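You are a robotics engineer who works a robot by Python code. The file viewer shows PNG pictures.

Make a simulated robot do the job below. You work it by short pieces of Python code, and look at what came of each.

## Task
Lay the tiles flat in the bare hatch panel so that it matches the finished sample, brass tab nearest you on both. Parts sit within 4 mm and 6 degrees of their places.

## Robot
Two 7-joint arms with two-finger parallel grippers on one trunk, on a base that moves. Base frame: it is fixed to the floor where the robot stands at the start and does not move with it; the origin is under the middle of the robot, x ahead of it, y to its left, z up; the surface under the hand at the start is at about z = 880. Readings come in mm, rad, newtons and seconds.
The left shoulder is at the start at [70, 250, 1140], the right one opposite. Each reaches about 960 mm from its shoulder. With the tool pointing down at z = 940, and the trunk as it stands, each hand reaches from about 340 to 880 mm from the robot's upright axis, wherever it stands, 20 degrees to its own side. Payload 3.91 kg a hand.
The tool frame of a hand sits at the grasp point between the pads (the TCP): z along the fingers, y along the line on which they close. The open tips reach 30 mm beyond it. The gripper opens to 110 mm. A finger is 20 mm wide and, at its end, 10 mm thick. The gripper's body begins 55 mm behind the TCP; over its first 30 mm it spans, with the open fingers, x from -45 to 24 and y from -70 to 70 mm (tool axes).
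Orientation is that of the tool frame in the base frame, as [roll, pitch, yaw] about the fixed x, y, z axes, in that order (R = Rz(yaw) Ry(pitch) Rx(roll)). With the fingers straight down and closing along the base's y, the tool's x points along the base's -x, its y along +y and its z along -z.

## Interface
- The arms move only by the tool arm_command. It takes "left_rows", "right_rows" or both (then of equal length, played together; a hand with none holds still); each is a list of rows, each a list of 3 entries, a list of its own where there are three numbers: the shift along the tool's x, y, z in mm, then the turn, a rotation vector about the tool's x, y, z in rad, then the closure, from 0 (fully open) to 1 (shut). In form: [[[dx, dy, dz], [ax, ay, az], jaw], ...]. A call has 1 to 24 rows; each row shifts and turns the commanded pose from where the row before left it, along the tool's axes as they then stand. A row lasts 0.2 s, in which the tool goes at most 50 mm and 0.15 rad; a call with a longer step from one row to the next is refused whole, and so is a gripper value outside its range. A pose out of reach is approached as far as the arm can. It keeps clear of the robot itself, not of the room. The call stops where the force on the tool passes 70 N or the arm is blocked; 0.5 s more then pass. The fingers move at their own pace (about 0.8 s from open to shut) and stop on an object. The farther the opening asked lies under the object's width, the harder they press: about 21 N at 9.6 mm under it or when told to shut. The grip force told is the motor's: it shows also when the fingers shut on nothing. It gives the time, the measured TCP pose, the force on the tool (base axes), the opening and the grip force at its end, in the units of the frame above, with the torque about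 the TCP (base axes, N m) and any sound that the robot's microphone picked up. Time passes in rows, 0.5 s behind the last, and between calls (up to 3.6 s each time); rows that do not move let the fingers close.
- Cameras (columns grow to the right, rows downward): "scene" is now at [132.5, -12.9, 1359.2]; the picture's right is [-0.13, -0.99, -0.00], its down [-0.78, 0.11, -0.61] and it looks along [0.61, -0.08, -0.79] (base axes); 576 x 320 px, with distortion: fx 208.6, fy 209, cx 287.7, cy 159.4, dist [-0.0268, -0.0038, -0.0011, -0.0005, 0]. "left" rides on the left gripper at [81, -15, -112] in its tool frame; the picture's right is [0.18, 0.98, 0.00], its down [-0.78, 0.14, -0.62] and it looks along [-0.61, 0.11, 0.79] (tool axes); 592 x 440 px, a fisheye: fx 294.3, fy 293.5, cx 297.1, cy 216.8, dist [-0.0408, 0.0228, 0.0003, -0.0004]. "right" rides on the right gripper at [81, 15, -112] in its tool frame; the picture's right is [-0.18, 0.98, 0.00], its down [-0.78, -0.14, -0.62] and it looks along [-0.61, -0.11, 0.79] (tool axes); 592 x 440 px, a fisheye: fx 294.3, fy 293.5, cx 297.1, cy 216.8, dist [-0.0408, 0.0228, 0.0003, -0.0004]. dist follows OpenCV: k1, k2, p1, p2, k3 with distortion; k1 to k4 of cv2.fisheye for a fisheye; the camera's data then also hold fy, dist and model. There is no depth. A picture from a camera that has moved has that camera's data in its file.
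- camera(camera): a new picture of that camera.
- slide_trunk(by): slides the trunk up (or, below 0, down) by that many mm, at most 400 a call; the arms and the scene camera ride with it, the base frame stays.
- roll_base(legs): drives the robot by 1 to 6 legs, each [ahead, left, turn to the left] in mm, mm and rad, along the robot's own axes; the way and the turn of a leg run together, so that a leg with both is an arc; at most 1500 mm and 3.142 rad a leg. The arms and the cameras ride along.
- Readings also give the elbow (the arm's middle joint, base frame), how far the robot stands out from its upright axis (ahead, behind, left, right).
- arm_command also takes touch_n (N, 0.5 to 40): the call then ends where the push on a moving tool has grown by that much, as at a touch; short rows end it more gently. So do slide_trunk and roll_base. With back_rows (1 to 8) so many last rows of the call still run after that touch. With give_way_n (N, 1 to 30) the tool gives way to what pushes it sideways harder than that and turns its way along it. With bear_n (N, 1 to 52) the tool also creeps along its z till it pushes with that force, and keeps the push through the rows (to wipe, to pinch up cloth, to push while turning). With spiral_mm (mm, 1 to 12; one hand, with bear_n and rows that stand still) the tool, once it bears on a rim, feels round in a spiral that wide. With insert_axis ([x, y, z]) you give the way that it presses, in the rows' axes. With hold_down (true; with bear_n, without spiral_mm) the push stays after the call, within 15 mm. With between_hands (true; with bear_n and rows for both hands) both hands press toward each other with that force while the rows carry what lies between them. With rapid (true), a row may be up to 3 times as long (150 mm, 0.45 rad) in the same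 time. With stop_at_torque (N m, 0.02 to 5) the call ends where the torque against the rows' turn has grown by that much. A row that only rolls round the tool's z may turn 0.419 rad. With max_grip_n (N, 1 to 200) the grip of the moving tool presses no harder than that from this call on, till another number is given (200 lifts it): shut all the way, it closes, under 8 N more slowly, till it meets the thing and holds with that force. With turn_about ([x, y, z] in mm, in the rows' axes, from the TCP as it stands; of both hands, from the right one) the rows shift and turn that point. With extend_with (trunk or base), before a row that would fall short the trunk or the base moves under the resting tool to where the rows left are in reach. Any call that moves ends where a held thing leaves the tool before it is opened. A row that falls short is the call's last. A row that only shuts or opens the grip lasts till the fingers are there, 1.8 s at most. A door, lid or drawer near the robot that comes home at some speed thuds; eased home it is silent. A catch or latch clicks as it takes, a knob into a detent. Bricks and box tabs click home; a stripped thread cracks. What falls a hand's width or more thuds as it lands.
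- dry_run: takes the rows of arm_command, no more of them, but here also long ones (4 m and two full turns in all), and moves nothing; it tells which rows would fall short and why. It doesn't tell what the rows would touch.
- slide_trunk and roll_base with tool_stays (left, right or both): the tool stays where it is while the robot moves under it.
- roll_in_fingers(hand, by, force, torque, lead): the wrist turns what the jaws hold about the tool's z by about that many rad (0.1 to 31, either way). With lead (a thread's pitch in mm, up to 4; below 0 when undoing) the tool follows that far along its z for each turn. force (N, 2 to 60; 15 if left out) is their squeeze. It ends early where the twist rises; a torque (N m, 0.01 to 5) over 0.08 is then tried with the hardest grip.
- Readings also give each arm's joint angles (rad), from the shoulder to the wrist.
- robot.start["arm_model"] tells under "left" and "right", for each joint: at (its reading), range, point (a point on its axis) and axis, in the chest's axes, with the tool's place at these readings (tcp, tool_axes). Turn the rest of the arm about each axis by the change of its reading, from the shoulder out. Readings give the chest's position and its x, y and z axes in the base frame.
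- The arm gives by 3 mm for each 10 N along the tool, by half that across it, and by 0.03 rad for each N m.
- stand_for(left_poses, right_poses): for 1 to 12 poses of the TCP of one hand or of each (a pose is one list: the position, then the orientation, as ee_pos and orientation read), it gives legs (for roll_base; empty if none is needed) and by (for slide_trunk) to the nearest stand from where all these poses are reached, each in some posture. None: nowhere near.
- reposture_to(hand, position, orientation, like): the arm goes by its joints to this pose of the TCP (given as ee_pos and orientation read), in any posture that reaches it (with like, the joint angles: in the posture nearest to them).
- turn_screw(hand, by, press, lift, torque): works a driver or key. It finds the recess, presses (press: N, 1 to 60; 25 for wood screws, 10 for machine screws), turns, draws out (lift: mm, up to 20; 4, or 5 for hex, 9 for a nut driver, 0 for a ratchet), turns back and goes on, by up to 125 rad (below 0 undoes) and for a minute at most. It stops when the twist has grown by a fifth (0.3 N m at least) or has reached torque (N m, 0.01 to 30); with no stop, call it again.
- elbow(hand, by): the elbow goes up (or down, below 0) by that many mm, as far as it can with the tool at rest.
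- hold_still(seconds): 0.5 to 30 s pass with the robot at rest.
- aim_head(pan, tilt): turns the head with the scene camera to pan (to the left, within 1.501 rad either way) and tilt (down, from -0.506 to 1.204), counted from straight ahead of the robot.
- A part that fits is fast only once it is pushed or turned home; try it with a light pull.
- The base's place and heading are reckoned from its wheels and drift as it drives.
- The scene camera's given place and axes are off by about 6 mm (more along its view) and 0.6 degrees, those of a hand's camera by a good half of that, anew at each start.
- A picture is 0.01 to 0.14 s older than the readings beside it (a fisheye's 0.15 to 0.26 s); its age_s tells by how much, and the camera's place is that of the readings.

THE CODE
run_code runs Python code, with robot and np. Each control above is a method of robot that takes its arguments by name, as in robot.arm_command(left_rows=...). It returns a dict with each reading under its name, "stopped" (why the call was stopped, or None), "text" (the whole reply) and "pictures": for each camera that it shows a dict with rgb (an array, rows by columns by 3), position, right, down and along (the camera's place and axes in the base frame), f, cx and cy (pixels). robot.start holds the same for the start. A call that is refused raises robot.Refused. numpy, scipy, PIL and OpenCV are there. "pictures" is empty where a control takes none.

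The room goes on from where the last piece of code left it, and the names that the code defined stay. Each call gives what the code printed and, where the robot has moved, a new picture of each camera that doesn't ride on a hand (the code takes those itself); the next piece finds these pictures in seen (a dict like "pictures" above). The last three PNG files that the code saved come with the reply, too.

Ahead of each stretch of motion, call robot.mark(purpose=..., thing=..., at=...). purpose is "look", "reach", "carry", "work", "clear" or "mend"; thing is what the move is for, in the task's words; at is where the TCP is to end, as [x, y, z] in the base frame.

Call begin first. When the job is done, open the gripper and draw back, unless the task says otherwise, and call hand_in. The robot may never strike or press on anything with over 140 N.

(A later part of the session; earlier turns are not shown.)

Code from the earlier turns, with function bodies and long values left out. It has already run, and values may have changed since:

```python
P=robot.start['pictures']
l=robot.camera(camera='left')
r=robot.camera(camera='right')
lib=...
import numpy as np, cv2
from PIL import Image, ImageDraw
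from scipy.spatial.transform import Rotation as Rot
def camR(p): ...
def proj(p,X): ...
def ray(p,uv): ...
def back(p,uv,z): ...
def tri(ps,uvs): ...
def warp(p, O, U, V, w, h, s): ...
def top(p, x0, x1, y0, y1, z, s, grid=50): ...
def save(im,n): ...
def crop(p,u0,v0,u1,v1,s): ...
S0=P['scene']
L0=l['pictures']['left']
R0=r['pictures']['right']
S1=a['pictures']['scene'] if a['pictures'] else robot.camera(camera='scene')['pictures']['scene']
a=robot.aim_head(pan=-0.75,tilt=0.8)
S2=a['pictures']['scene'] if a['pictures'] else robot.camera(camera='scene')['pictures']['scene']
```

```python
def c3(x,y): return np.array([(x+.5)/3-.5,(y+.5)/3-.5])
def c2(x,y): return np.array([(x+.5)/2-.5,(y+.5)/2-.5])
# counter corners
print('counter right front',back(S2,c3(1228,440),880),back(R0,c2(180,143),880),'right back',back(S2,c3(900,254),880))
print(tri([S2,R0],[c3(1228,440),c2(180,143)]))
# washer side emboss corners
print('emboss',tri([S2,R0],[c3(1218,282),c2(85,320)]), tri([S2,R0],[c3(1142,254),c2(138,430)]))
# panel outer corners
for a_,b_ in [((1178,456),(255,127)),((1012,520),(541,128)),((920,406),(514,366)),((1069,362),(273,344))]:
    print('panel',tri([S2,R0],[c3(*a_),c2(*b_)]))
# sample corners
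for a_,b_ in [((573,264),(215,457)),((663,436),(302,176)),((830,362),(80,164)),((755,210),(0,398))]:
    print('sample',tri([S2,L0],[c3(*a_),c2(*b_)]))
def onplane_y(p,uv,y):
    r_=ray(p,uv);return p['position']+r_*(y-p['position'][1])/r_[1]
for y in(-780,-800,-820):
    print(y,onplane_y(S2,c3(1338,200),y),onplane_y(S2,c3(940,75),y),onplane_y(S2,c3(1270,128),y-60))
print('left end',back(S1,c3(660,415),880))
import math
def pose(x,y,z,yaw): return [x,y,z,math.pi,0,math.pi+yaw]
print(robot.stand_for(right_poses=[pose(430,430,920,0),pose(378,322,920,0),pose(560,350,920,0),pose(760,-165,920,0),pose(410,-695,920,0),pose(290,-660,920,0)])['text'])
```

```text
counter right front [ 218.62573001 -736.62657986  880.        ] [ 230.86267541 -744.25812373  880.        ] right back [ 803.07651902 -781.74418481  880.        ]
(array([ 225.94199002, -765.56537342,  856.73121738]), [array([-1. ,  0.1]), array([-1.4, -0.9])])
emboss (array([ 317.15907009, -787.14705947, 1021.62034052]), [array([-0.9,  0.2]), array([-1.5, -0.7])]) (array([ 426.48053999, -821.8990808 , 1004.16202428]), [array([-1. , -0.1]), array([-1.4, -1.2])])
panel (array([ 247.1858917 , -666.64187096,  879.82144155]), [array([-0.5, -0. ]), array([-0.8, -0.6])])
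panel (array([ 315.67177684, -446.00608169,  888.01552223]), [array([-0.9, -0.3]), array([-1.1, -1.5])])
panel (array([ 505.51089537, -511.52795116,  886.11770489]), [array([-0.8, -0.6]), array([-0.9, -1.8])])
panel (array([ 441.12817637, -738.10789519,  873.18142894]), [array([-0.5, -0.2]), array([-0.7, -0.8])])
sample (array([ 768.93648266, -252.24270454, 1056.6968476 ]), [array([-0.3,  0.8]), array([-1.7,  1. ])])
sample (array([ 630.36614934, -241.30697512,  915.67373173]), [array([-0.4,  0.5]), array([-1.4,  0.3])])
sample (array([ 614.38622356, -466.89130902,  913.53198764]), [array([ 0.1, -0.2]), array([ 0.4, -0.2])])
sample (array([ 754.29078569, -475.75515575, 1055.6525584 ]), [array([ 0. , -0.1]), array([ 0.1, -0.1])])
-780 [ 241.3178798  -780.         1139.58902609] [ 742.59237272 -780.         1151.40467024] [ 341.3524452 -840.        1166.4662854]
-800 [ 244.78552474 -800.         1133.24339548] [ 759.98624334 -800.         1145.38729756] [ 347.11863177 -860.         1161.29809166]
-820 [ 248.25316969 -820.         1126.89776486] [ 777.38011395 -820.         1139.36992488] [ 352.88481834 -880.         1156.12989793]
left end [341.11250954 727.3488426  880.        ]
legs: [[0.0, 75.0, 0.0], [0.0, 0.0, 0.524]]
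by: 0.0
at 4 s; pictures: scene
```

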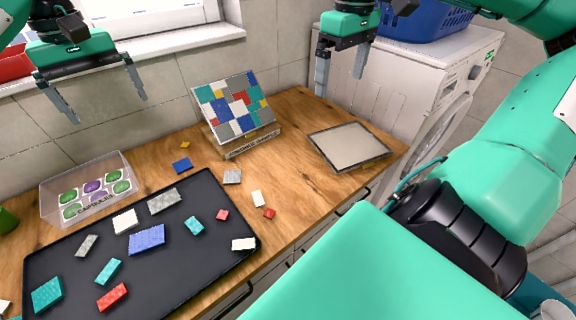

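```python
lib2=r'''
import math
ST={}
def upd(a):
    for k,v in a.items():
        if k not in('pictures','text'): ST[k]=v
    return a
def Rof(o): return Rot.from_euler('xyz',o).as_matrix()
def Rdown(yaw): return Rof([math.pi,0,math.pi+yaw])
def cur(h): return np.array(ST[h+'_ee_pos'],float),Rof(ST[h+'_orientation'])
def yawof(R): return math.atan2(-R[1,0],-R[0,0])
def wrap(a): return (a+math.pi)%(2*math.pi)-math.pi
def rows_from(p0,R0,poses):
    rows=[];p,R=p0.copy(),R0.copy()
    for q,Q,j in poses:
        d=R.T@(np.asarray(q,float)-p); a=Rot.from_matrix(R.T@Q).as_rotvec()
        rows.append([[float(x) for x in d],[float(x) for x in a],float(np.clip(j,0,1))]); p,R=np.asarray(q,float),Q
    return rows
def jaw(w): return 1-w/110.
def smooth_poly(pts,rad):
    pts=[np.asarray(p,float) for p in pts]; out=[pts[0]]
    for i in range(1,len(pts)-1):
        a,b,c=pts[i-1],pts[i],pts[i+1]
        r=rad[i-1] if hasattr(rad,'__len__') else rad
        la,lc=np.linalg.norm(a-b),np.linalg.norm(c-b)
        if la<1e-6 or lc<1e-6: continue
        ra=min(r,la*(0.5 if i>1 else 0.75)); rc=min(r*2,lc*(0.5 if i<len(pts)-2 else 0.75))
        if i==len(pts)-2 and len(pts)>3: ra=min(r*2,la*0.5); rc=min(r,lc*0.75)
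        A=b+(a-b)/la*ra; C=b+(c-b)/lc*rc
        for t in np.linspace(0,1,15): out.append((1-t)**2*A+2*t*(1-t)*b+t*t*C)
    out.append(pts[-1]); out=np.array(out)
    s=np.r_[0,np.cumsum(np.linalg.norm(np.diff(out,axis=0),axis=1))]
    return out,s
def plan(h,pts,dyaw=None,Rend=None,j0=None,j1=None,rad=40,vmax=48,turn=(0.0,1.0),jspan=(0,1),start=None,nmin=2,ease=(1,1)):
    """poses along a rounded polyline; yaw turns by dyaw (signed) in the stretch 'turn'; tilt goes to that of Rend"""
    p0,R0=start if start is not None else cur(h)
    path,s=smooth_poly([p0]+list(pts),rad); L=s[-1]
    if Rend is None: Rend=Rdown(yawof(R0)+(dyaw or 0))
    if dyaw is None: dyaw=wrap(yawof(Rend)-yawof(R0))
    res=Rot.from_matrix((Rot.from_rotvec([0,0,dyaw]).as_matrix()@R0).T@Rend).as_rotvec()
    for n in range(nmin,200):
        w=np.ones(n)
        if n>=4:
            if ease[0]: w[0]=0.45; w[1]=0.85
            if ease[1]: w[-1]=0.35; w[-2]=min(w[-2],0.75)
        f=np.cumsum(w)/w.sum()
        g=np.clip((f-turn[0])/(turn[1]-turn[0]),0,1)
        dg=np.diff(np.r_[0,g]).max()
        if L*w.max()/w.sum()<=vmax and dg*math.hypot(abs(dyaw)+abs(res[2]),np.linalg.norm(res[:2]))<=0.147: break
    out=[]
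    for fi,gi in zip(f,g):
        q=np.array([np.interp(fi*L,s,path[:,k]) for k in range(3)])
        Q=Rot.from_rotvec([0,0,dyaw*gi]).as_matrix()@R0@Rot.from_rotvec(res*gi).as_matrix()
        k=np.clip((fi-jspan[0])/max(1e-6,jspan[1]-jspan[0]),0,1)
        out.append((q,Q,j0+(j1-j0)*k))
    return out
def brief(a,h):
    print('t',a['time_s'],'stop',a['stopped'],'pos',a[h+'_ee_pos'],'ori',a[h+'_orientation'],'F',a[h+'_ft_force'],'open',a[h+'_opening'],'grip',a[h+'_grasp_force'],'q',a[h+'_joint angles'],'elb',a[h+'_elbow'])
    extra=[ln for ln in a['text'].split('\n') if not ln.startswith(('time_s','left_','right_','trunk travel','robot x','stands out','chest','head pan'))]
    if extra: print('  ',extra)
def run(h,poses,quiet=False,**kw):
    p0,R0=cur(h); rows=rows_from(p0,R0,poses)
    n=len(rows); k=math.ceil(n/24); sz=math.ceil(n/k)
    for i in range(0,n,sz):
        a=upd(robot.arm_command(**{h+'_rows':rows[i:i+sz]},**kw))
        if a['stopped']: break
    if not quiet or a['stopped']: brief(a,h)
    return a
def dry(h,poses,start=None):
    p0,R0=cur(h); rows=rows_from(p0,R0,poses)
    return robot.dry_run(**{h+'_rows':rows})['text']
PICS=[]
def snap(h):
    a=robot.camera(camera=h); p=a['pictures'][h]
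    if h!='scene':
        p['tcp'],p['Rt']=cur(h); p['opening']=ST[h+'_opening']
    p['cam']=h; p['id']=len(PICS); PICS.append(p); return p
def big(p,s=2): 
    im=cv2.resize(p['rgb'],None,fx=s,fy=s,interpolation=cv2.INTER_CUBIC)
    return im
'''
open('lib2.py','w').write(lib2); exec(lib2)
upd(a)
R1=snap('right')
ps=plan('left',[[480,250,1190],[370,470,1190]],dyaw=0.0,j0=0,j1=0,rad=100)
print(len(ps),dry('left',ps))
```

```text
14 left hand would fall short: row 14 (row 14: joint 1, 6 at its end (1 is at the shoulder); short by 12.0 mm and 0.0 rad; another posture of the arm reaches the last pose; with extend_with the robot looks for a place from which the rows are in reach)
at 4 s; pictures: scene
```

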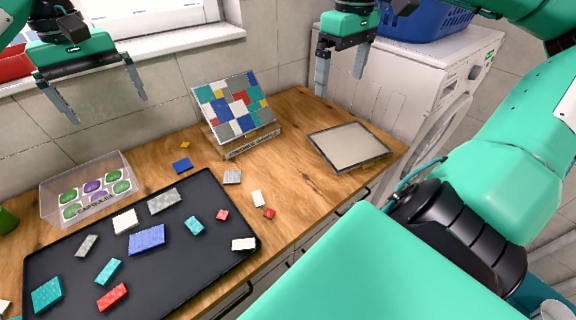

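```python
for pts in ([[480,250,1170],[380,480,1150]],[[500,250,1170],[400,520,1160]],[[500,250,1160],[360,560,1140]]):
    ps=plan('left',pts,dyaw=0.0,j0=0,j1=0,rad=100)
    print(pts,len(ps),dry('left',ps))
lib3=r'''
from scipy.optimize import least_squares
AM=robot.start['arm_model']
def rodr(a,t):
    K=np.array([[0,-a[2],a[1]],[a[2],0,-a[0]],[-a[1],a[0],0]]); return np.eye(3)+math.sin(t)*K+(1-math.cos(t))*K@K
_AX={h:[np.array(a)/np.linalg.norm(a) for a in AM[h]['axis']] for h in AM}
def fk(h,q):
    m=AM[h];R=np.eye(3);t=np.zeros(3);pts=[];ax=[]
    for i in range(7):
        p=np.array(m['point'][i]);pts.append(R@p+t);ax.append(R@_AX[h][i])
        Ri=rodr(_AX[h][i],q[i]-m['at'][i]); t=R@(p-Ri@p)+t; R=R@Ri
    return R@np.array(m['tcp'])+t,R@np.array(m['tool_axes']).T,pts,ax
def ik(h,p,R,q0,w=1.0,it=60):
    rg=np.array(AM[h]['range']);q=np.array(q0,float);mid=rg.mean(1);half=(rg[:,1]-rg[:,0])/2
    for k in range(it):
        P,Q,pts,ax=fk(h,q)
        e=np.r_[(p-P)/300,Rot.from_matrix(R@Q.T).as_rotvec()]
        J=np.array([np.r_[np.cross(a,P-c)/300,a] for a,c in zip(ax,pts)]).T
        Jp=J.T@np.linalg.inv(J@J.T+1e-3*np.eye(6))
        u=(q-mid)/half; g=-w*0.25*u**7*(k<it-8)
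        dq=Jp@e+(np.eye(7)-Jp@J)@g
        dq*=min(1,0.3/(np.abs(dq).max()+1e-9)); q=np.clip(q+dq,rg[:,0],rg[:,1])
    P,Q,pts,ax=fk(h,q)
    return q,np.linalg.norm(p-P),np.minimum(q-rg[:,0],rg[:,1]-q),pts[3]
'''
open('lib3.py','w').write(lib3); exec(lib3)
q0=ST['right_joint angles']
T=[(430,430),(378,322),(560,350),(760,-165),(410,-695),(290,-660),(330,-120)]
for dx,dy,th in [(0,75,.524),(0,150,.4),(0,200,.2),(0,220,0),(0,120,.52),(0,150,.52),(0,100,0.65)]:
    Rb=Rot.from_rotvec([0,0,th]).as_matrix();print(dx,dy,th)
    for x,y in T:
        p=Rb.T@(np.array([x,y,920.])-[dx+3,dy-2,1139]); 
        q,e,mg,el=ik('right',p,Rb.T@Rdown(0.5),q0)
        print('   ',(x,y),'e %.0f'%e,np.round(q,2),'marg %.2f'%mg[:6].min(),np.round(Rb@el+[dx,dy,1139]))
```

```text
[[480, 250, 1170], [380, 480, 1150]] 14 every row is in reach
[[500, 250, 1170], [400, 520, 1160]] 15 left hand would fall short: row 15 (row 15: joint 1, 6 at its end (1 is at the shoulder); short by 4.0 mm and 0.0 rad; another posture of the arm reaches the last pose; with extend_with the robot looks for a place from which the rows are in reach)
[[500, 250, 1160], [360, 560, 1140]] 16 left hand would fall short: row 14, 15, 16 (row 14: joint 1, 6 at its end (1 is at the shoulder); short by 20.0 mm and 0.0 rad; another posture of the arm reaches the last pose; with extend_with the robot looks for a place from which the rows are in reach)
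0 75 0.524
    (430, 430) e 247 [-1.15  2.57  1.18  1.72 -1.32  1.15 -1.63] marg 0.00 [ 558. -122. 1275.]
    (378, 322) e 149 [-1.15  2.57  1.18  2.01 -1.41  1.15 -1.45] marg 0.00 [ 558. -122. 1275.]
    (560, 350) e 157 [-1.15  2.57  1.06  1.58 -1.25  1.16 -1.99] marg 0.00 [ 559. -123. 1273.]
    (760, -165) e 0 [-0.79  1.95  0.44  1.55 -1.28  1.2  -2.97] marg 0.36 [ 473. -364. 1238.]
    (410, -695) e 0 [ 1.57  2.37 -1.65  1.34 -1.56  1.5  -3.  ] marg 0.20 [  93. -497. 1137.]
    (290, -660) e 61 [ 1.53  2.57 -1.67  1.63 -1.55  1.46 -3.  ] marg 0.00 [  18. -472. 1150.]
    (330, -120) e 177 [ 0.68  2.13 -1.04  2.51 -1.73  1.09 -2.19] marg 0.00 [ 255. -466. 1300.]
0 150 0.4
    (430, 430) e 228 [-1.15  2.57  1.19  1.83 -1.36  1.15 -1.64] marg 0.00 [ 530. -115. 1275.]
    (378, 322) e 130 [-1.15  2.57  1.18  2.11 -1.44  1.15 -1.49] marg 0.00 [ 530. -115. 1275.]
    (560, 350) e 147 [-1.15  2.57  1.08  1.66 -1.28  1.15 -2.03] marg 0.00 [ 530. -115. 1273.]
    (760, -165) e 0 [-0.99  2.    0.65  1.42 -1.27  1.24 -3.  ] marg 0.16 [ 442. -321. 1225.]
    (410, -695) e 0 [ 1.6   2.1  -1.66  1.04 -1.55  1.51 -3.  ] marg 0.47 [ 126. -452. 1132.]
    (290, -660) e 0 [ 1.57  2.42 -1.65  1.38 -1.56  1.49 -3.  ] marg 0.15 [   3. -422. 1138.]
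    (330, -120) e 127 [ 0.69  2.16 -1.1   2.51 -1.7   1.05 -2.46] marg 0.00 [ 177. -417. 1305.]
0 200 0.2
    (430, 430) e 267 [-1.15  2.57  1.23  1.88 -1.39  1.14 -1.68] marg 0.00 [ 466. -164. 1276.]
    (378, 322) e 160 [-1.15  2.57  1.22  2.13 -1.46  1.15 -1.59] marg 0.00 [ 466. -165. 1276.]
    (560, 350) e 205 [-1.15  2.57  1.13  1.67 -1.3   1.16 -2.1 ] marg 0.00 [ 467. -165. 1274.]
    (760, -165) e 48 [-1.15  2.24  0.86  1.21 -1.19  1.26 -3.  ] marg 0.00 [ 413. -279. 1236.]
    (410, -695) e 0 [ 1.46  1.73 -1.62  0.8  -1.45  1.47 -3.  ] marg 0.54 [ 149. -429. 1145.]
    (290, -660) e 0 [ 1.58  2.09 -1.66  1.23 -1.55  1.5  -3.  ] marg 0.48 [   7. -416. 1136.]
    (330, -120) e 58 [ 0.38  1.96 -0.7   2.51 -1.65  1.12 -2.56] marg 0.00 [ 152. -405. 1275.]
0 220 0
    (430, 430) e 329 [-1.15  2.57  1.28  1.91 -1.41  1.13 -1.71] marg 0.00 [ 384. -230. 1277.]
    (378, 322) e 214 [-1.15  2.57  1.26  2.11 -1.46  1.14 -1.67] marg 0.00 [ 384. -230. 1276.]
    (560, 350) e 288 [-1.15  2.57  1.19  1.68 -1.31  1.15 -2.13] marg 0.00 [ 385. -230. 1275.]
    (760, -165) e 135 [-1.15  2.52  0.96  1.01 -1.11  1.29 -3.  ] marg 0.00 [ 377. -247. 1267.]
    (410, -695) e 1 [ 1.17  1.37 -1.06  0.61 -1.71  1.57 -3.  ] marg 0.44 [ 159. -417. 1112.]
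    (290, -660) e 0 [ 1.37  1.78 -1.53  1.15 -1.47  1.44 -3.  ] marg 0.56 [   3. -423. 1154.]
    (330, -120) e 0 [-0.41  1.98  0.13  2.51 -1.58  1.09 -2.59] marg 0.00 [ 149. -393. 1283.]
0 120 0.52
    (430, 430) e 202 [-1.15  2.57  1.17  1.79 -1.34  1.15 -1.62] marg 0.00 [ 558.  -80. 1275.]
    (378, 322) e 108 [-1.15  2.57  1.16  2.1  -1.44  1.14 -1.44] marg 0.00 [ 558.  -80. 1274.]
    (560, 350) e 109 [-1.15  2.57  1.04  1.66 -1.27  1.15 -1.99] marg 0.00 [ 558.  -80. 1272.]
    (760, -165) e 0 [-0.75  1.86  0.44  1.52 -1.33  1.26 -3.  ] marg 0.40 [ 453. -346. 1217.]
    (410, -695) e 0 [ 1.59  2.29 -1.65  1.14 -1.56  1.51 -3.  ] marg 0.28 [ 121. -458. 1133.]
    (290, -660) e 21 [ 1.56  2.57 -1.65  1.44 -1.55  1.49 -3.  ] marg 0.00 [  16. -427. 1141.]
    (330, -120) e 163 [ 0.86  2.3  -1.31  2.51 -1.73  1.06 -2.46] marg 0.00 [ 170. -426. 1308.]
0 150 0.52
    (430, 430) e 171 [-1.15  2.57  1.16  1.85 -1.36  1.15 -1.62] marg 0.00 [ 558.  -50. 1274.]
    (378, 322) e 81 [-1.15  2.57  1.14  2.16 -1.45  1.14 -1.44] marg 0.00 [ 558.  -50. 1274.]
    (560, 350) e 75 [-1.15  2.57  1.01  1.72 -1.28  1.14 -1.99] marg 0.00 [ 559.  -50. 1272.]
    (760, -165) e 0 [ 0.97  1.44 -0.97  1.5  -1.65  1.57 -3.  ] marg 0.43 [ 433. -342. 1111.]
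    (410, -695) e 0 [ 1.6   2.23 -1.65  0.98 -1.56  1.51 -3.  ] marg 0.34 [ 145. -431. 1130.]
    (290, -660) e 0 [ 1.58  2.55 -1.65  1.31 -1.56  1.5  -3.  ] marg 0.02 [  22. -400. 1136.]
    (330, -120) e 146 [ 0.89  2.4  -1.39  2.51 -1.71  1.01 -2.62] marg 0.00 [ 133. -386. 1321.]
0 100 0.65
    (430, 430) e 156 [-1.15  2.57  1.13  1.79 -1.33  1.15 -1.6 ] marg 0.00 [ 579.  -26. 1274.]
    (378, 322) e 71 [-1.15  2.57  1.11  2.12 -1.44  1.14 -1.39] marg 0.00 [ 579.  -26. 1274.]
    (560, 350) e 50 [-1.15  2.57  0.97  1.7  -1.26  1.13 -1.95] marg 0.00 [ 580.  -27. 1271.]
    (760, -165) e 0 [ 0.43  1.63 -0.56  1.6  -1.52  1.44 -2.99] marg 0.57 [ 453. -369. 1159.]
    (410, -695) e 0 [ 1.59  2.46 -1.65  1.15 -1.56  1.51 -3.  ] marg 0.11 [ 127. -451. 1133.]
    (290, -660) e 136 [ 1.54  2.57 -1.67  1.5  -1.54  1.46 -3.  ] marg 0.00 [  86. -440. 1147.]
    (330, -120) e 194 [ 0.96  2.57 -1.49  2.51 -1.73  1.02 -2.57] marg 0.00 [ 134. -404. 1328.]
at 4 s; pictures: scene
```

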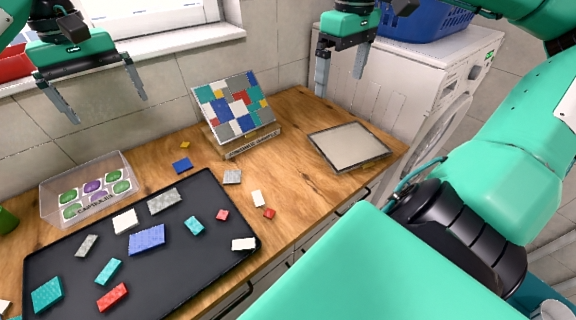

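```python
robot.mark(purpose="clear",thing="left hand out of the way of the tiles",at=[380,480,1150])
ps=plan('left',[[480,250,1170],[380,480,1150]],dyaw=0.0,j0=0,j1=0,rad=100)
a=run('left',ps)
L1=snap('left')
save(big(L1),'a.png')
save(top(L1,250,750,100,800,890,2),'b.png')
```

```text
t 8.0 stop None pos [381.5, 478.6, 1148.9] ori [-3.14, 0.0, 3.14] F [0.1, 0.6, -0.5] open 109.8 grip 0.1 q [2.848, 1.504, -2.297, 2.049, 1.908, -2.016, 0.593] elb [95.7, 650.1, 1173.3]
   ["left joints allow a turn about the tool's z of: [3.491, -2.269]"]
at 8 s; pictures: scene, a.png, b.png
```

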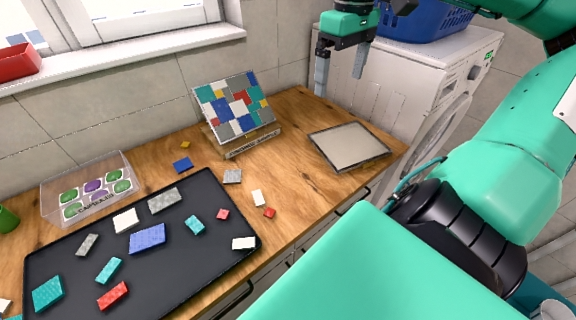

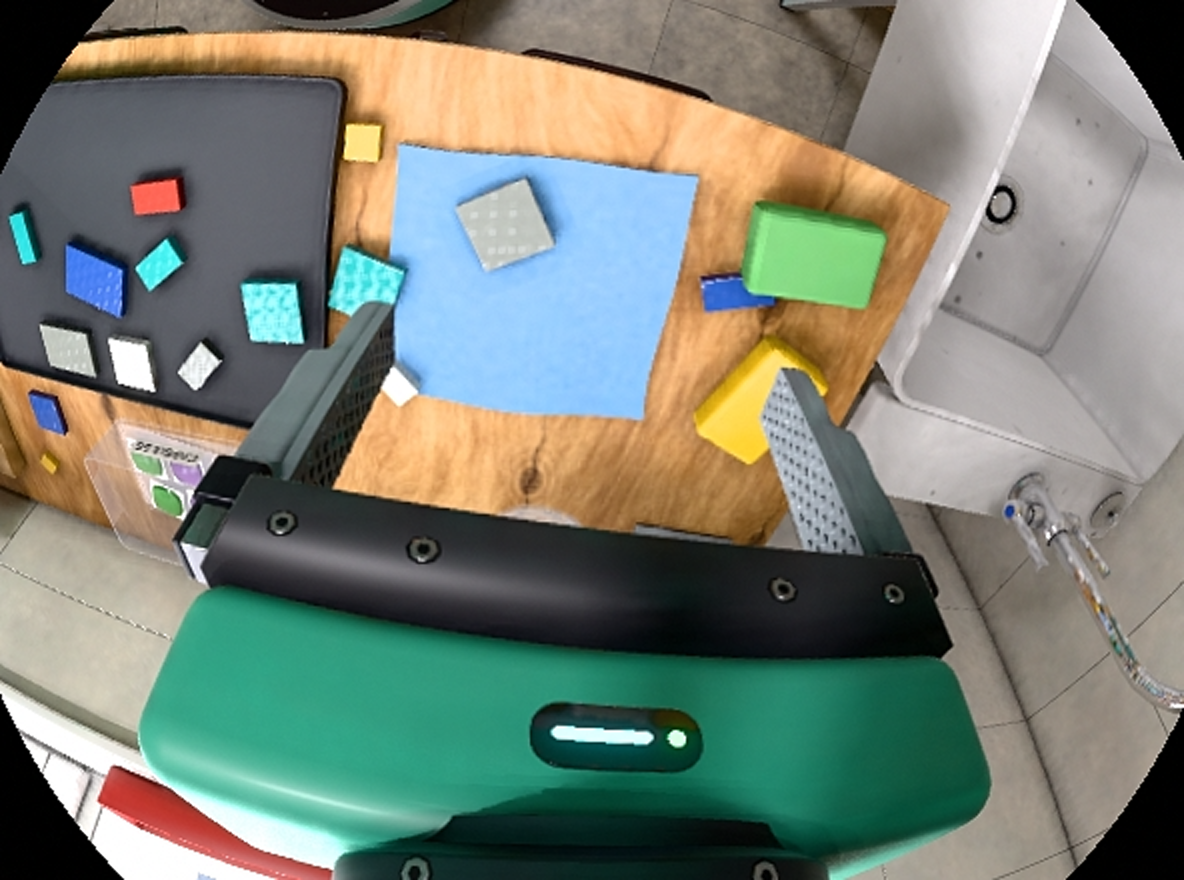

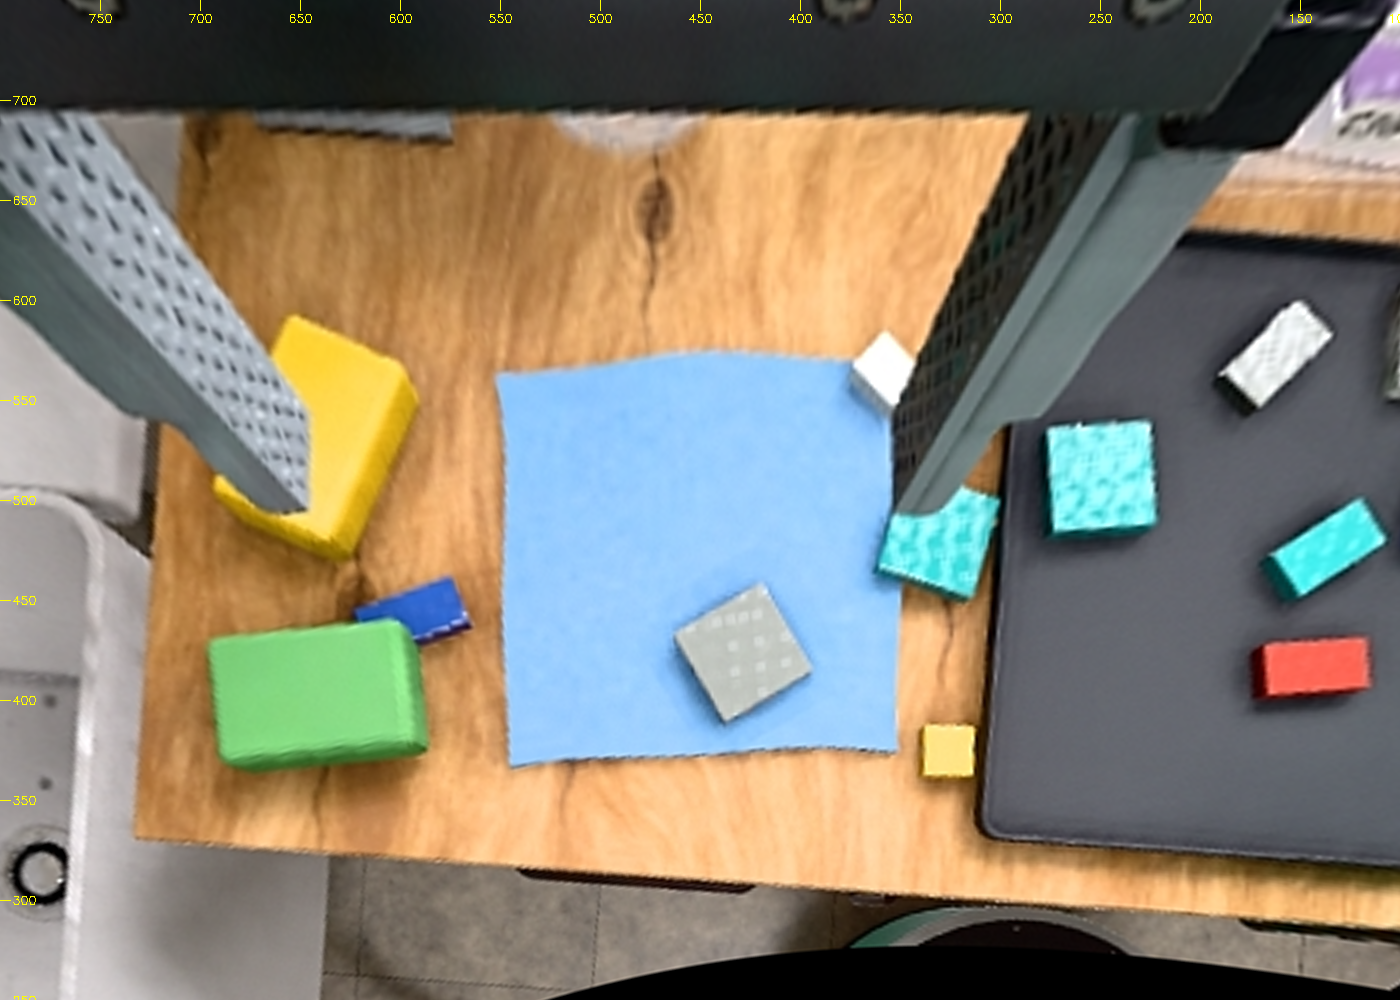

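```python
st=robot.start
for p,h in((L0,'left'),(R0,'right')):
    p['tcp']=np.array(st[h+'_ee_pos']);p['Rt']=Rof(st[h+'_orientation']);p['cam']=h;p['id']=len(PICS);PICS.append(p)
for p in (S0,S1,S2): p['cam']='scene';p['id']=len(PICS);PICS.append(p)
for p in(L0,L1,R0,R1):
    print(p['cam'],np.round(p['Rt'].T@(p['position']-p['tcp']),2),np.round(camR(p)@p['Rt'],4).tolist())
for z in (0,150,300): print(z,back(L1,c2(350,28),z),back(L1,c2(250,5),z),back(L1,c2(452,3),z),back(R0,c2(790,20),z),back(R0,c2(670,2),z),back(R0,c2(915,3),z))
save(crop(L1,0,30,300,220,5)[::-1,::-1],'a.png')
save(crop(L1,330,80,460,240,7)[::-1,::-1],'b.png')
save(crop(R0,400,30,592,210,6)[::-1,::-1],'c.png')
```

```text
left [  81.54  -14.88 -110.88] [[0.1783, 0.984, 0.0007], [-0.775, 0.1409, -0.616], [-0.6062, 0.1093, 0.7877]]
left [  81.88  -13.01 -113.18] [[0.1818, 0.9833, -0.0016], [-0.7761, 0.1425, -0.6143], [-0.6038, 0.1129, 0.7891]]
right [  79.82   14.04 -110.38] [[-0.178, 0.984, 0.0024], [-0.7752, -0.1387, -0.6162], [-0.6061, -0.1116, 0.7876]]
right [  79.82   13.94 -110.38] [[-0.178, 0.984, 0.0017], [-0.7759, -0.1393, -0.6153], [-0.6052, -0.1109, 0.7883]]
0 [289.23334674 -60.06314795   0.        ] [ 220.61173992 -320.83571479    0.        ] [227.91343315 159.38597423   0.        ] [239.81235471  31.88776348   0.        ] [ 181.42520271 -223.57974286    0.        ] [188.22338523 349.35224793   0.        ]
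150 [290.46541868   2.44732839 150.        ] [ 229.99945802 -227.33253975  150.        ] [236.43334839 195.81502412 150.        ] [243.14554554 -17.36217122 150.        ] [ 191.44905267 -243.55532618  150.        ] [197.46822267 263.72364809 150.        ]
300 [291.69749061  64.95780473 300.        ] [ 239.38717612 -133.82936471  300.        ] [244.95326364 232.24407401 300.        ] [246.47873637 -66.61210592 300.        ] [ 201.47290263 -263.53090951  300.        ] [206.71306012 178.09504825 300.        ]
at 8 s; pictures: a.png, b.png, c.png
```

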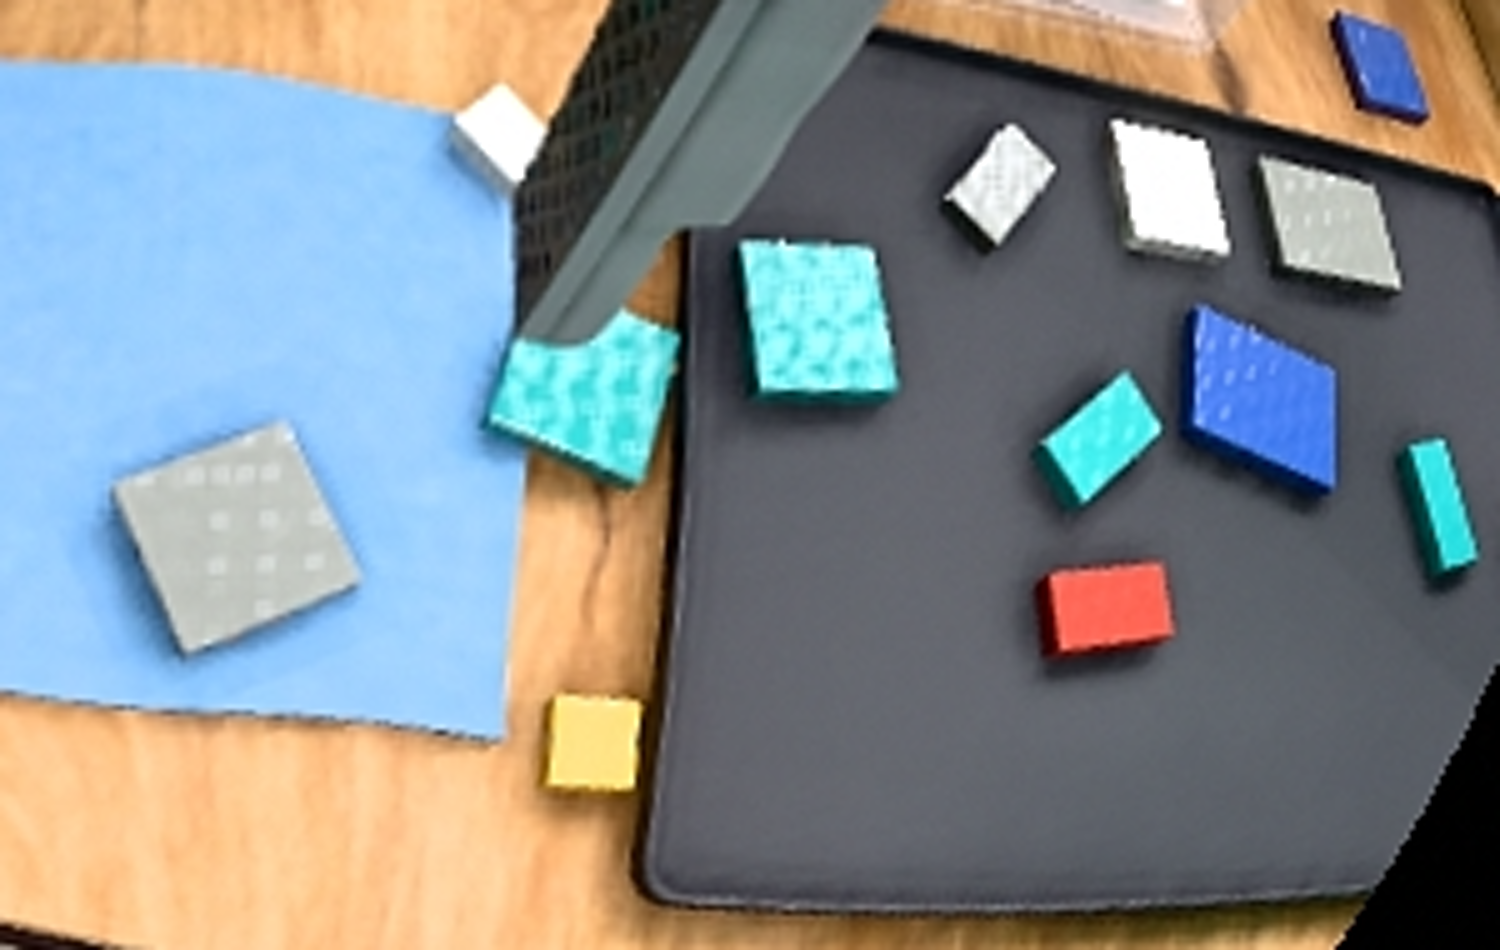

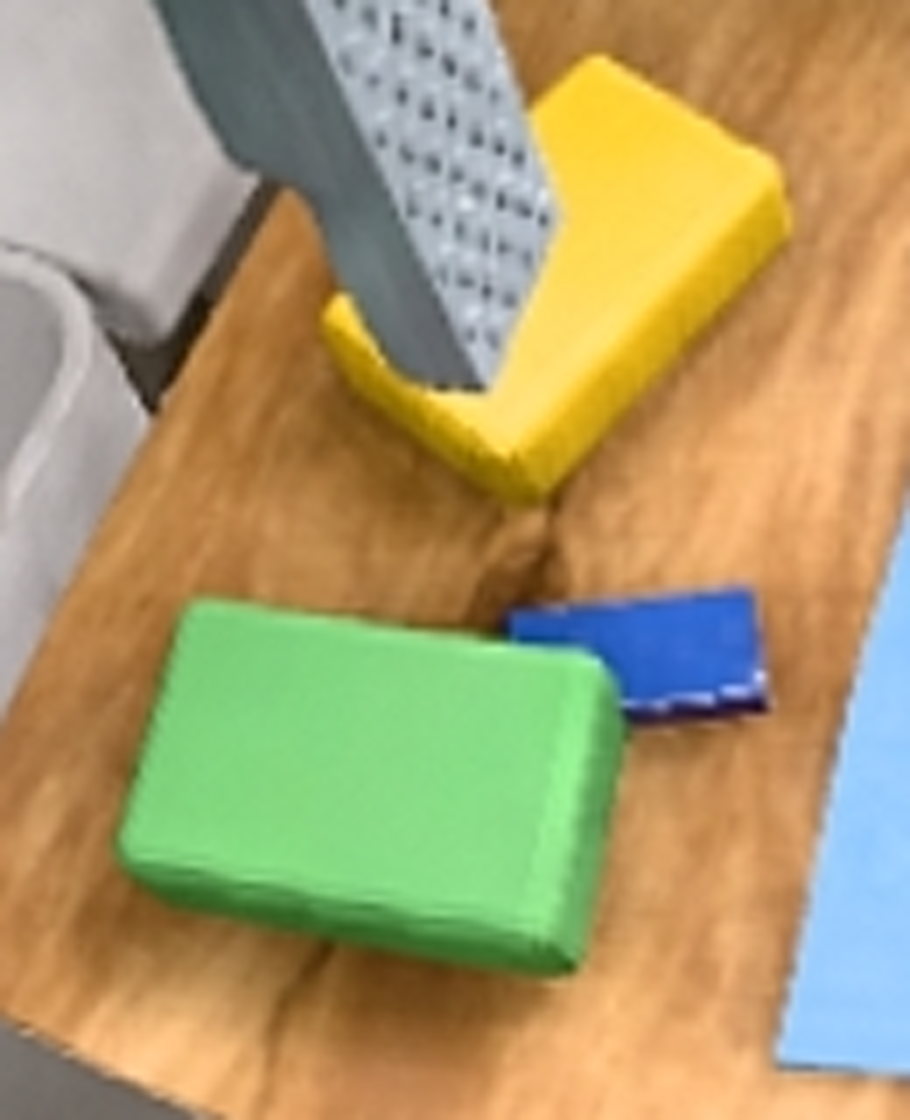

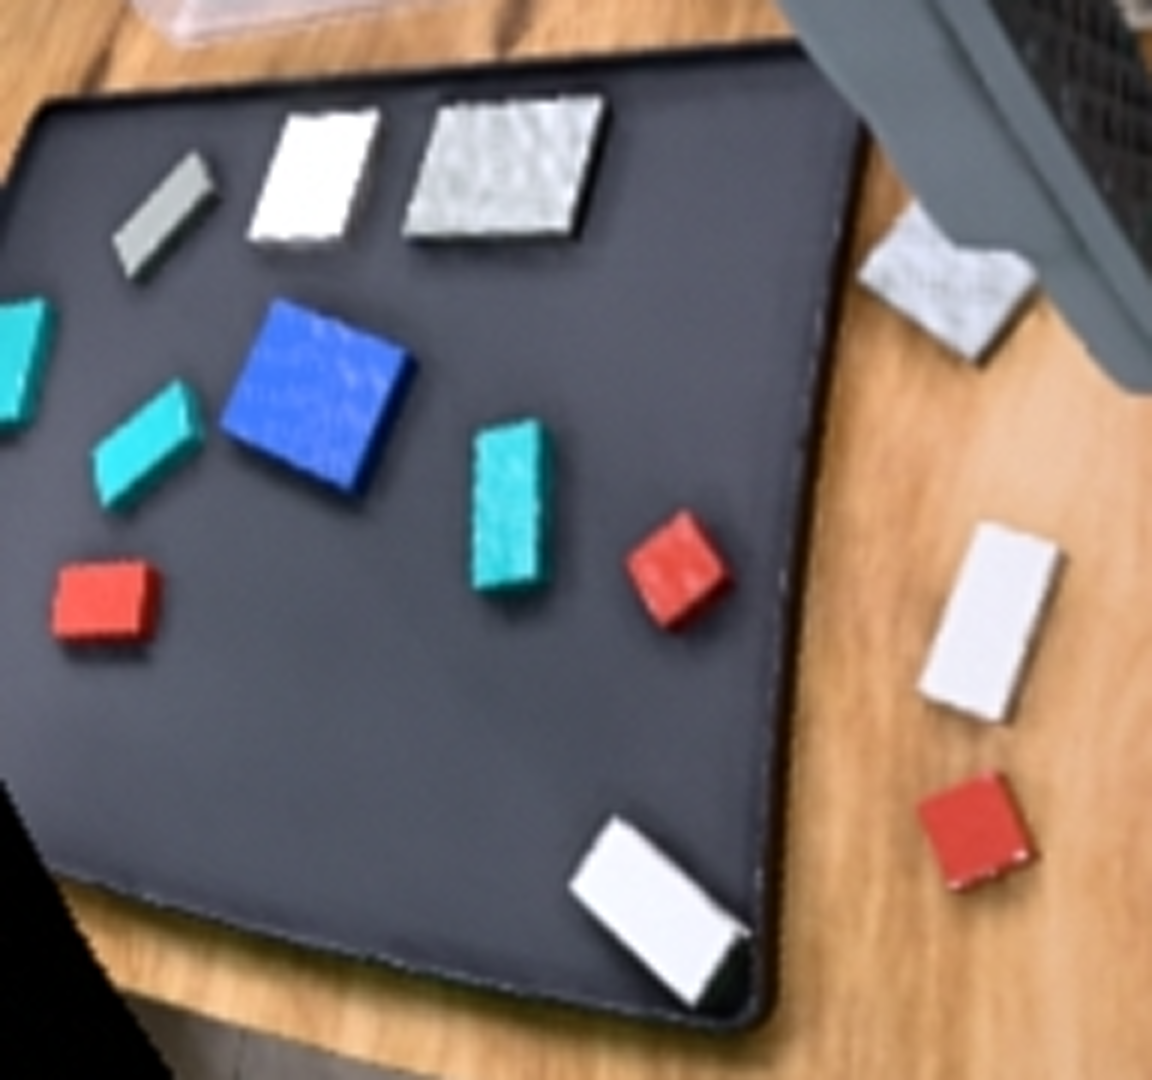

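```python
qB=[2.2,0.9,-1.5,1.8,1.5,-1.6,0.3]
def chk(T,base=(0,0,0),dz=0,q=qB):
    dx,dy,th=base;Rb=Rot.from_rotvec([0,0,th]).as_matrix()
    for x,y,z,yw in T:
        p=Rb.T@(np.array([x,y,z*1.])-[dx+3,dy-2,1139+dz])
        q1,e,mg,el=ik('right',p,Rb.T@Rdown(yw),q)
        print('   ',(x,y,z,yw),'e %.0f'%e,np.round(q1,2),'marg %.2f'%mg[:6].min(),np.round(Rb@el+[dx,dy,1139+dz]))
chk([(405,-222,1090,-.35),(412,-220,915,-.35),(355,-213,915,0.2),(333,-118,915,0.9),(570,165,915,-0.7),(420,140,915,0),(760,-165,915,0.8),(310,-510,925,-.32),(290,-650,925,-.32),(420,-700,925,-.32),(420,-700,925,-1.89)])
for b in [(0,150,.52),(0,200,.4),(0,260,.3)]:
    print(b); chk([(440,595,915,0.3),(425,428,915,0.5),(375,326,915,0),(560,350,915,0.8),(420,-700,925,-.32),(370,-660,925,-.32),(330,-490,925,-.32),(290,-650,925,-.32)],b)
```

```text
(405, -222, 1090, -0.35) e 0 [ 2.11  0.97 -1.74  2.26  1.98 -1.6   1.62] marg 0.25 [ 275. -568. 1262.]
    (412, -220, 915, -0.35) e 0 [ 1.6   0.99 -1.72  2.32  1.5  -1.47  1.68] marg 0.19 [ 303. -571. 1145.]
    (355, -213, 915, 0.2) e 0 [ 1.59  1.01 -1.73  2.48  1.47 -1.47  1.27] marg 0.04 [ 297. -576. 1143.]
    (333, -118, 915, 0.9) e 0 [ 1.65  0.66 -1.78  2.46  1.49 -1.42  0.9 ] marg 0.06 [ 394. -477. 1162.]
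    (570, 165, 915, -0.7) e 0 [ 1.58 -0.1  -1.68  1.24  1.62 -1.46  2.04] marg 0.30 [ 462. -187. 1143.]
    (420, 140, 915, 0) e 0 [ 1.64 -0.02 -1.73  1.75  1.62 -1.4   1.76] marg 0.38 [ 465. -221. 1166.]
    (760, -165, 915, 0.8) e 0 [ 1.56  0.35 -1.65  0.99  1.61 -1.49 -0.16] marg 0.52 [ 449. -367. 1134.]
    (310, -510, 925, -0.32) e 0 [ 1.3   1.89 -1.45  2.29  1.55 -1.42  0.72] marg 0.22 [ -37. -634. 1171.]
    (290, -650, 925, -0.32) e 0 [ 1.3   2.   -1.48  1.98  1.62 -1.39  0.3 ] marg 0.54 [ -76. -620. 1182.]
    (420, -700, 925, -0.32) e 0 [ 1.44  1.66 -1.52  1.58  1.58 -1.49  0.24] marg 0.51 [  51. -648. 1144.]
    (420, -700, 925, -1.89) e 0 [ 1.45  1.66 -1.53  1.58  1.58 -1.49  1.81] marg 0.51 [  51. -648. 1143.]
(0, 150, 0.52)
    (440, 595, 915, 0.3) e 0 [ 1.56 -0.15 -1.67  1.09  1.61 -1.48  1.45] marg 0.26 [ 483.  230. 1136.]
    (425, 428, 915, 0.5) e 0 [ 1.63  0.25 -1.74  1.76  1.61 -1.41  1.51] marg 0.59 [ 561.   91. 1163.]
    (375, 326, 915, 0) e 0 [ 1.65  0.42 -1.76  2.13  1.56 -1.4   2.22] marg 0.38 [ 576.   25. 1169.]
    (560, 350, 915, 0.8) e 0 [ 1.61  0.53 -1.72  1.7   1.59 -1.44  0.89] marg 0.57 [ 581.  -15. 1153.]
    (420, -700, 925, -0.32) e 0 [ 1.56  2.19 -1.66  0.93  1.63 -1.5  -0.43] marg 0.37 [ 160. -432. 1140.]
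    (370, -660, 925, -0.32) e 0 [ 1.46  2.38 -1.69  1.22  1.71 -1.42 -0.33] marg 0.19 [  87. -421. 1167.]
    (330, -490, 925, -0.32) e 20 [ 0.98  2.57 -1.78  1.91  1.95 -0.96 -0.04] marg 0.00 [  60. -371. 1316.]
    (290, -650, 925, -0.32) e 0 [ 1.4   2.55 -1.73  1.35  1.77 -1.35 -0.39] marg 0.02 [  25. -398. 1191.]
(0, 200, 0.4)
    (440, 595, 915, 0.3) e 0 [ 1.57 -0.17 -1.67  1.18  1.61 -1.48  1.45] marg 0.23 [ 483.  231. 1139.]
    (425, 428, 915, 0.5) e 0 [ 1.64  0.22 -1.74  1.81  1.6  -1.4   1.47] marg 0.60 [ 547.   86. 1166.]
    (375, 326, 915, 0) e 0 [ 1.66  0.41 -1.76  2.17  1.55 -1.39  2.16] marg 0.34 [ 557.   13. 1171.]
    (560, 350, 915, 0.8) e 0 [ 1.62  0.48 -1.72  1.71  1.6  -1.44  0.83] marg 0.57 [ 558.  -15. 1155.]
    (420, -700, 925, -0.32) e 0 [ 1.68  1.93 -1.67  0.65  1.55 -1.54 -0.56] marg 0.46 [ 196. -401. 1125.]
    (370, -660, 925, -0.32) e 0 [ 1.51  2.16 -1.66  1.04  1.67 -1.47 -0.4 ] marg 0.41 [ 104. -399. 1150.]
    (330, -490, 925, -0.32) e 0 [ 1.27  2.46 -1.66  1.79  1.75 -1.25  0.  ] marg 0.10 [  -2. -359. 1227.]
    (290, -650, 925, -0.32) e 0 [ 1.47  2.34 -1.68  1.2   1.7  -1.43 -0.43] marg 0.23 [  33. -382. 1164.]
(0, 260, 0.3)
    (440, 595, 915, 0.3) e 0 [ 1.59 -0.14 -1.69  1.33  1.62 -1.46  1.47] marg 0.26 [ 489.  232. 1145.]
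    (425, 428, 915, 0.5) e 0 [ 1.65  0.25 -1.75  1.9   1.6  -1.4   1.44] marg 0.61 [ 534.   82. 1168.]
    (375, 326, 915, 0) e 0 [ 1.66  0.45 -1.77  2.24  1.54 -1.4   2.08] marg 0.27 [5.34e+02 1.00e+00 1.17e+03]
    (560, 350, 915, 0.8) e 0 [ 1.62  0.49 -1.73  1.76  1.59 -1.43  0.76] marg 0.57 [ 533.  -14. 1156.]
    (420, -700, 925, -0.32) e 15 [ 1.6   1.54 -2.39  0.1   2.35 -1.47 -0.85] marg 0.07 [ 278. -332. 1127.]
    (370, -660, 925, -0.32) e 0 [ 1.64  1.89 -1.68  0.69  1.59 -1.53 -0.57] marg 0.48 [ 151. -357. 1130.]
    (330, -490, 925, -0.32) e 0 [ 1.34  2.28 -1.62  1.6   1.71 -1.35 -0.08] marg 0.28 [ 1.000e+00 -3.300e+02  1.194e+03]
    (290, -650, 925, -0.32) e 0 [ 1.55  2.1  -1.66  0.92  1.64 -1.49 -0.56] marg 0.47 [  66. -352. 1142.]
at 8 s; pictures: none, as the robot has not moved
```

```python
robot.mark(purpose="reach",thing="narrow white tile",at=[412,-220,915])
try:
    a=upd(robot.reposture_to(hand='right',position=[408,-222,1050],orientation=[math.pi,0,math.pi-0.35],like=[1.95,0.97,-1.72,2.28,1.85,-1.6,1.62]))
    brief(a,'right')
    R2=snap('right'); save(big(R2),'a.png'); save(top(R2,280,650,-520,50,888,2.5),'b.png')
    print(np.round(R2['Rt'].T@(R2['position']-R2['tcp']),2),np.round(camR(R2)@R2['Rt'],4).tolist())
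except robot.Refused as e: print(e)
```

```text
t 13.8 stop None pos [408.8, -221.0, 1050.8] ori [-3.14, -0.001, 2.789] F [0.4, 0.5, -0.9] open 110.2 grip 0.0 q [1.92, 0.993, -1.639, 2.302, 1.862, -1.611, 1.662] elb [287.5, -572.0, 1221.9]
[  80.41   13.32 -110.74] [[-0.1783, 0.984, 0.0024], [-0.7765, -0.1392, -0.6145], [-0.6043, -0.1114, 0.7889]]
at 14 s; pictures: scene, a.png, b.png
```

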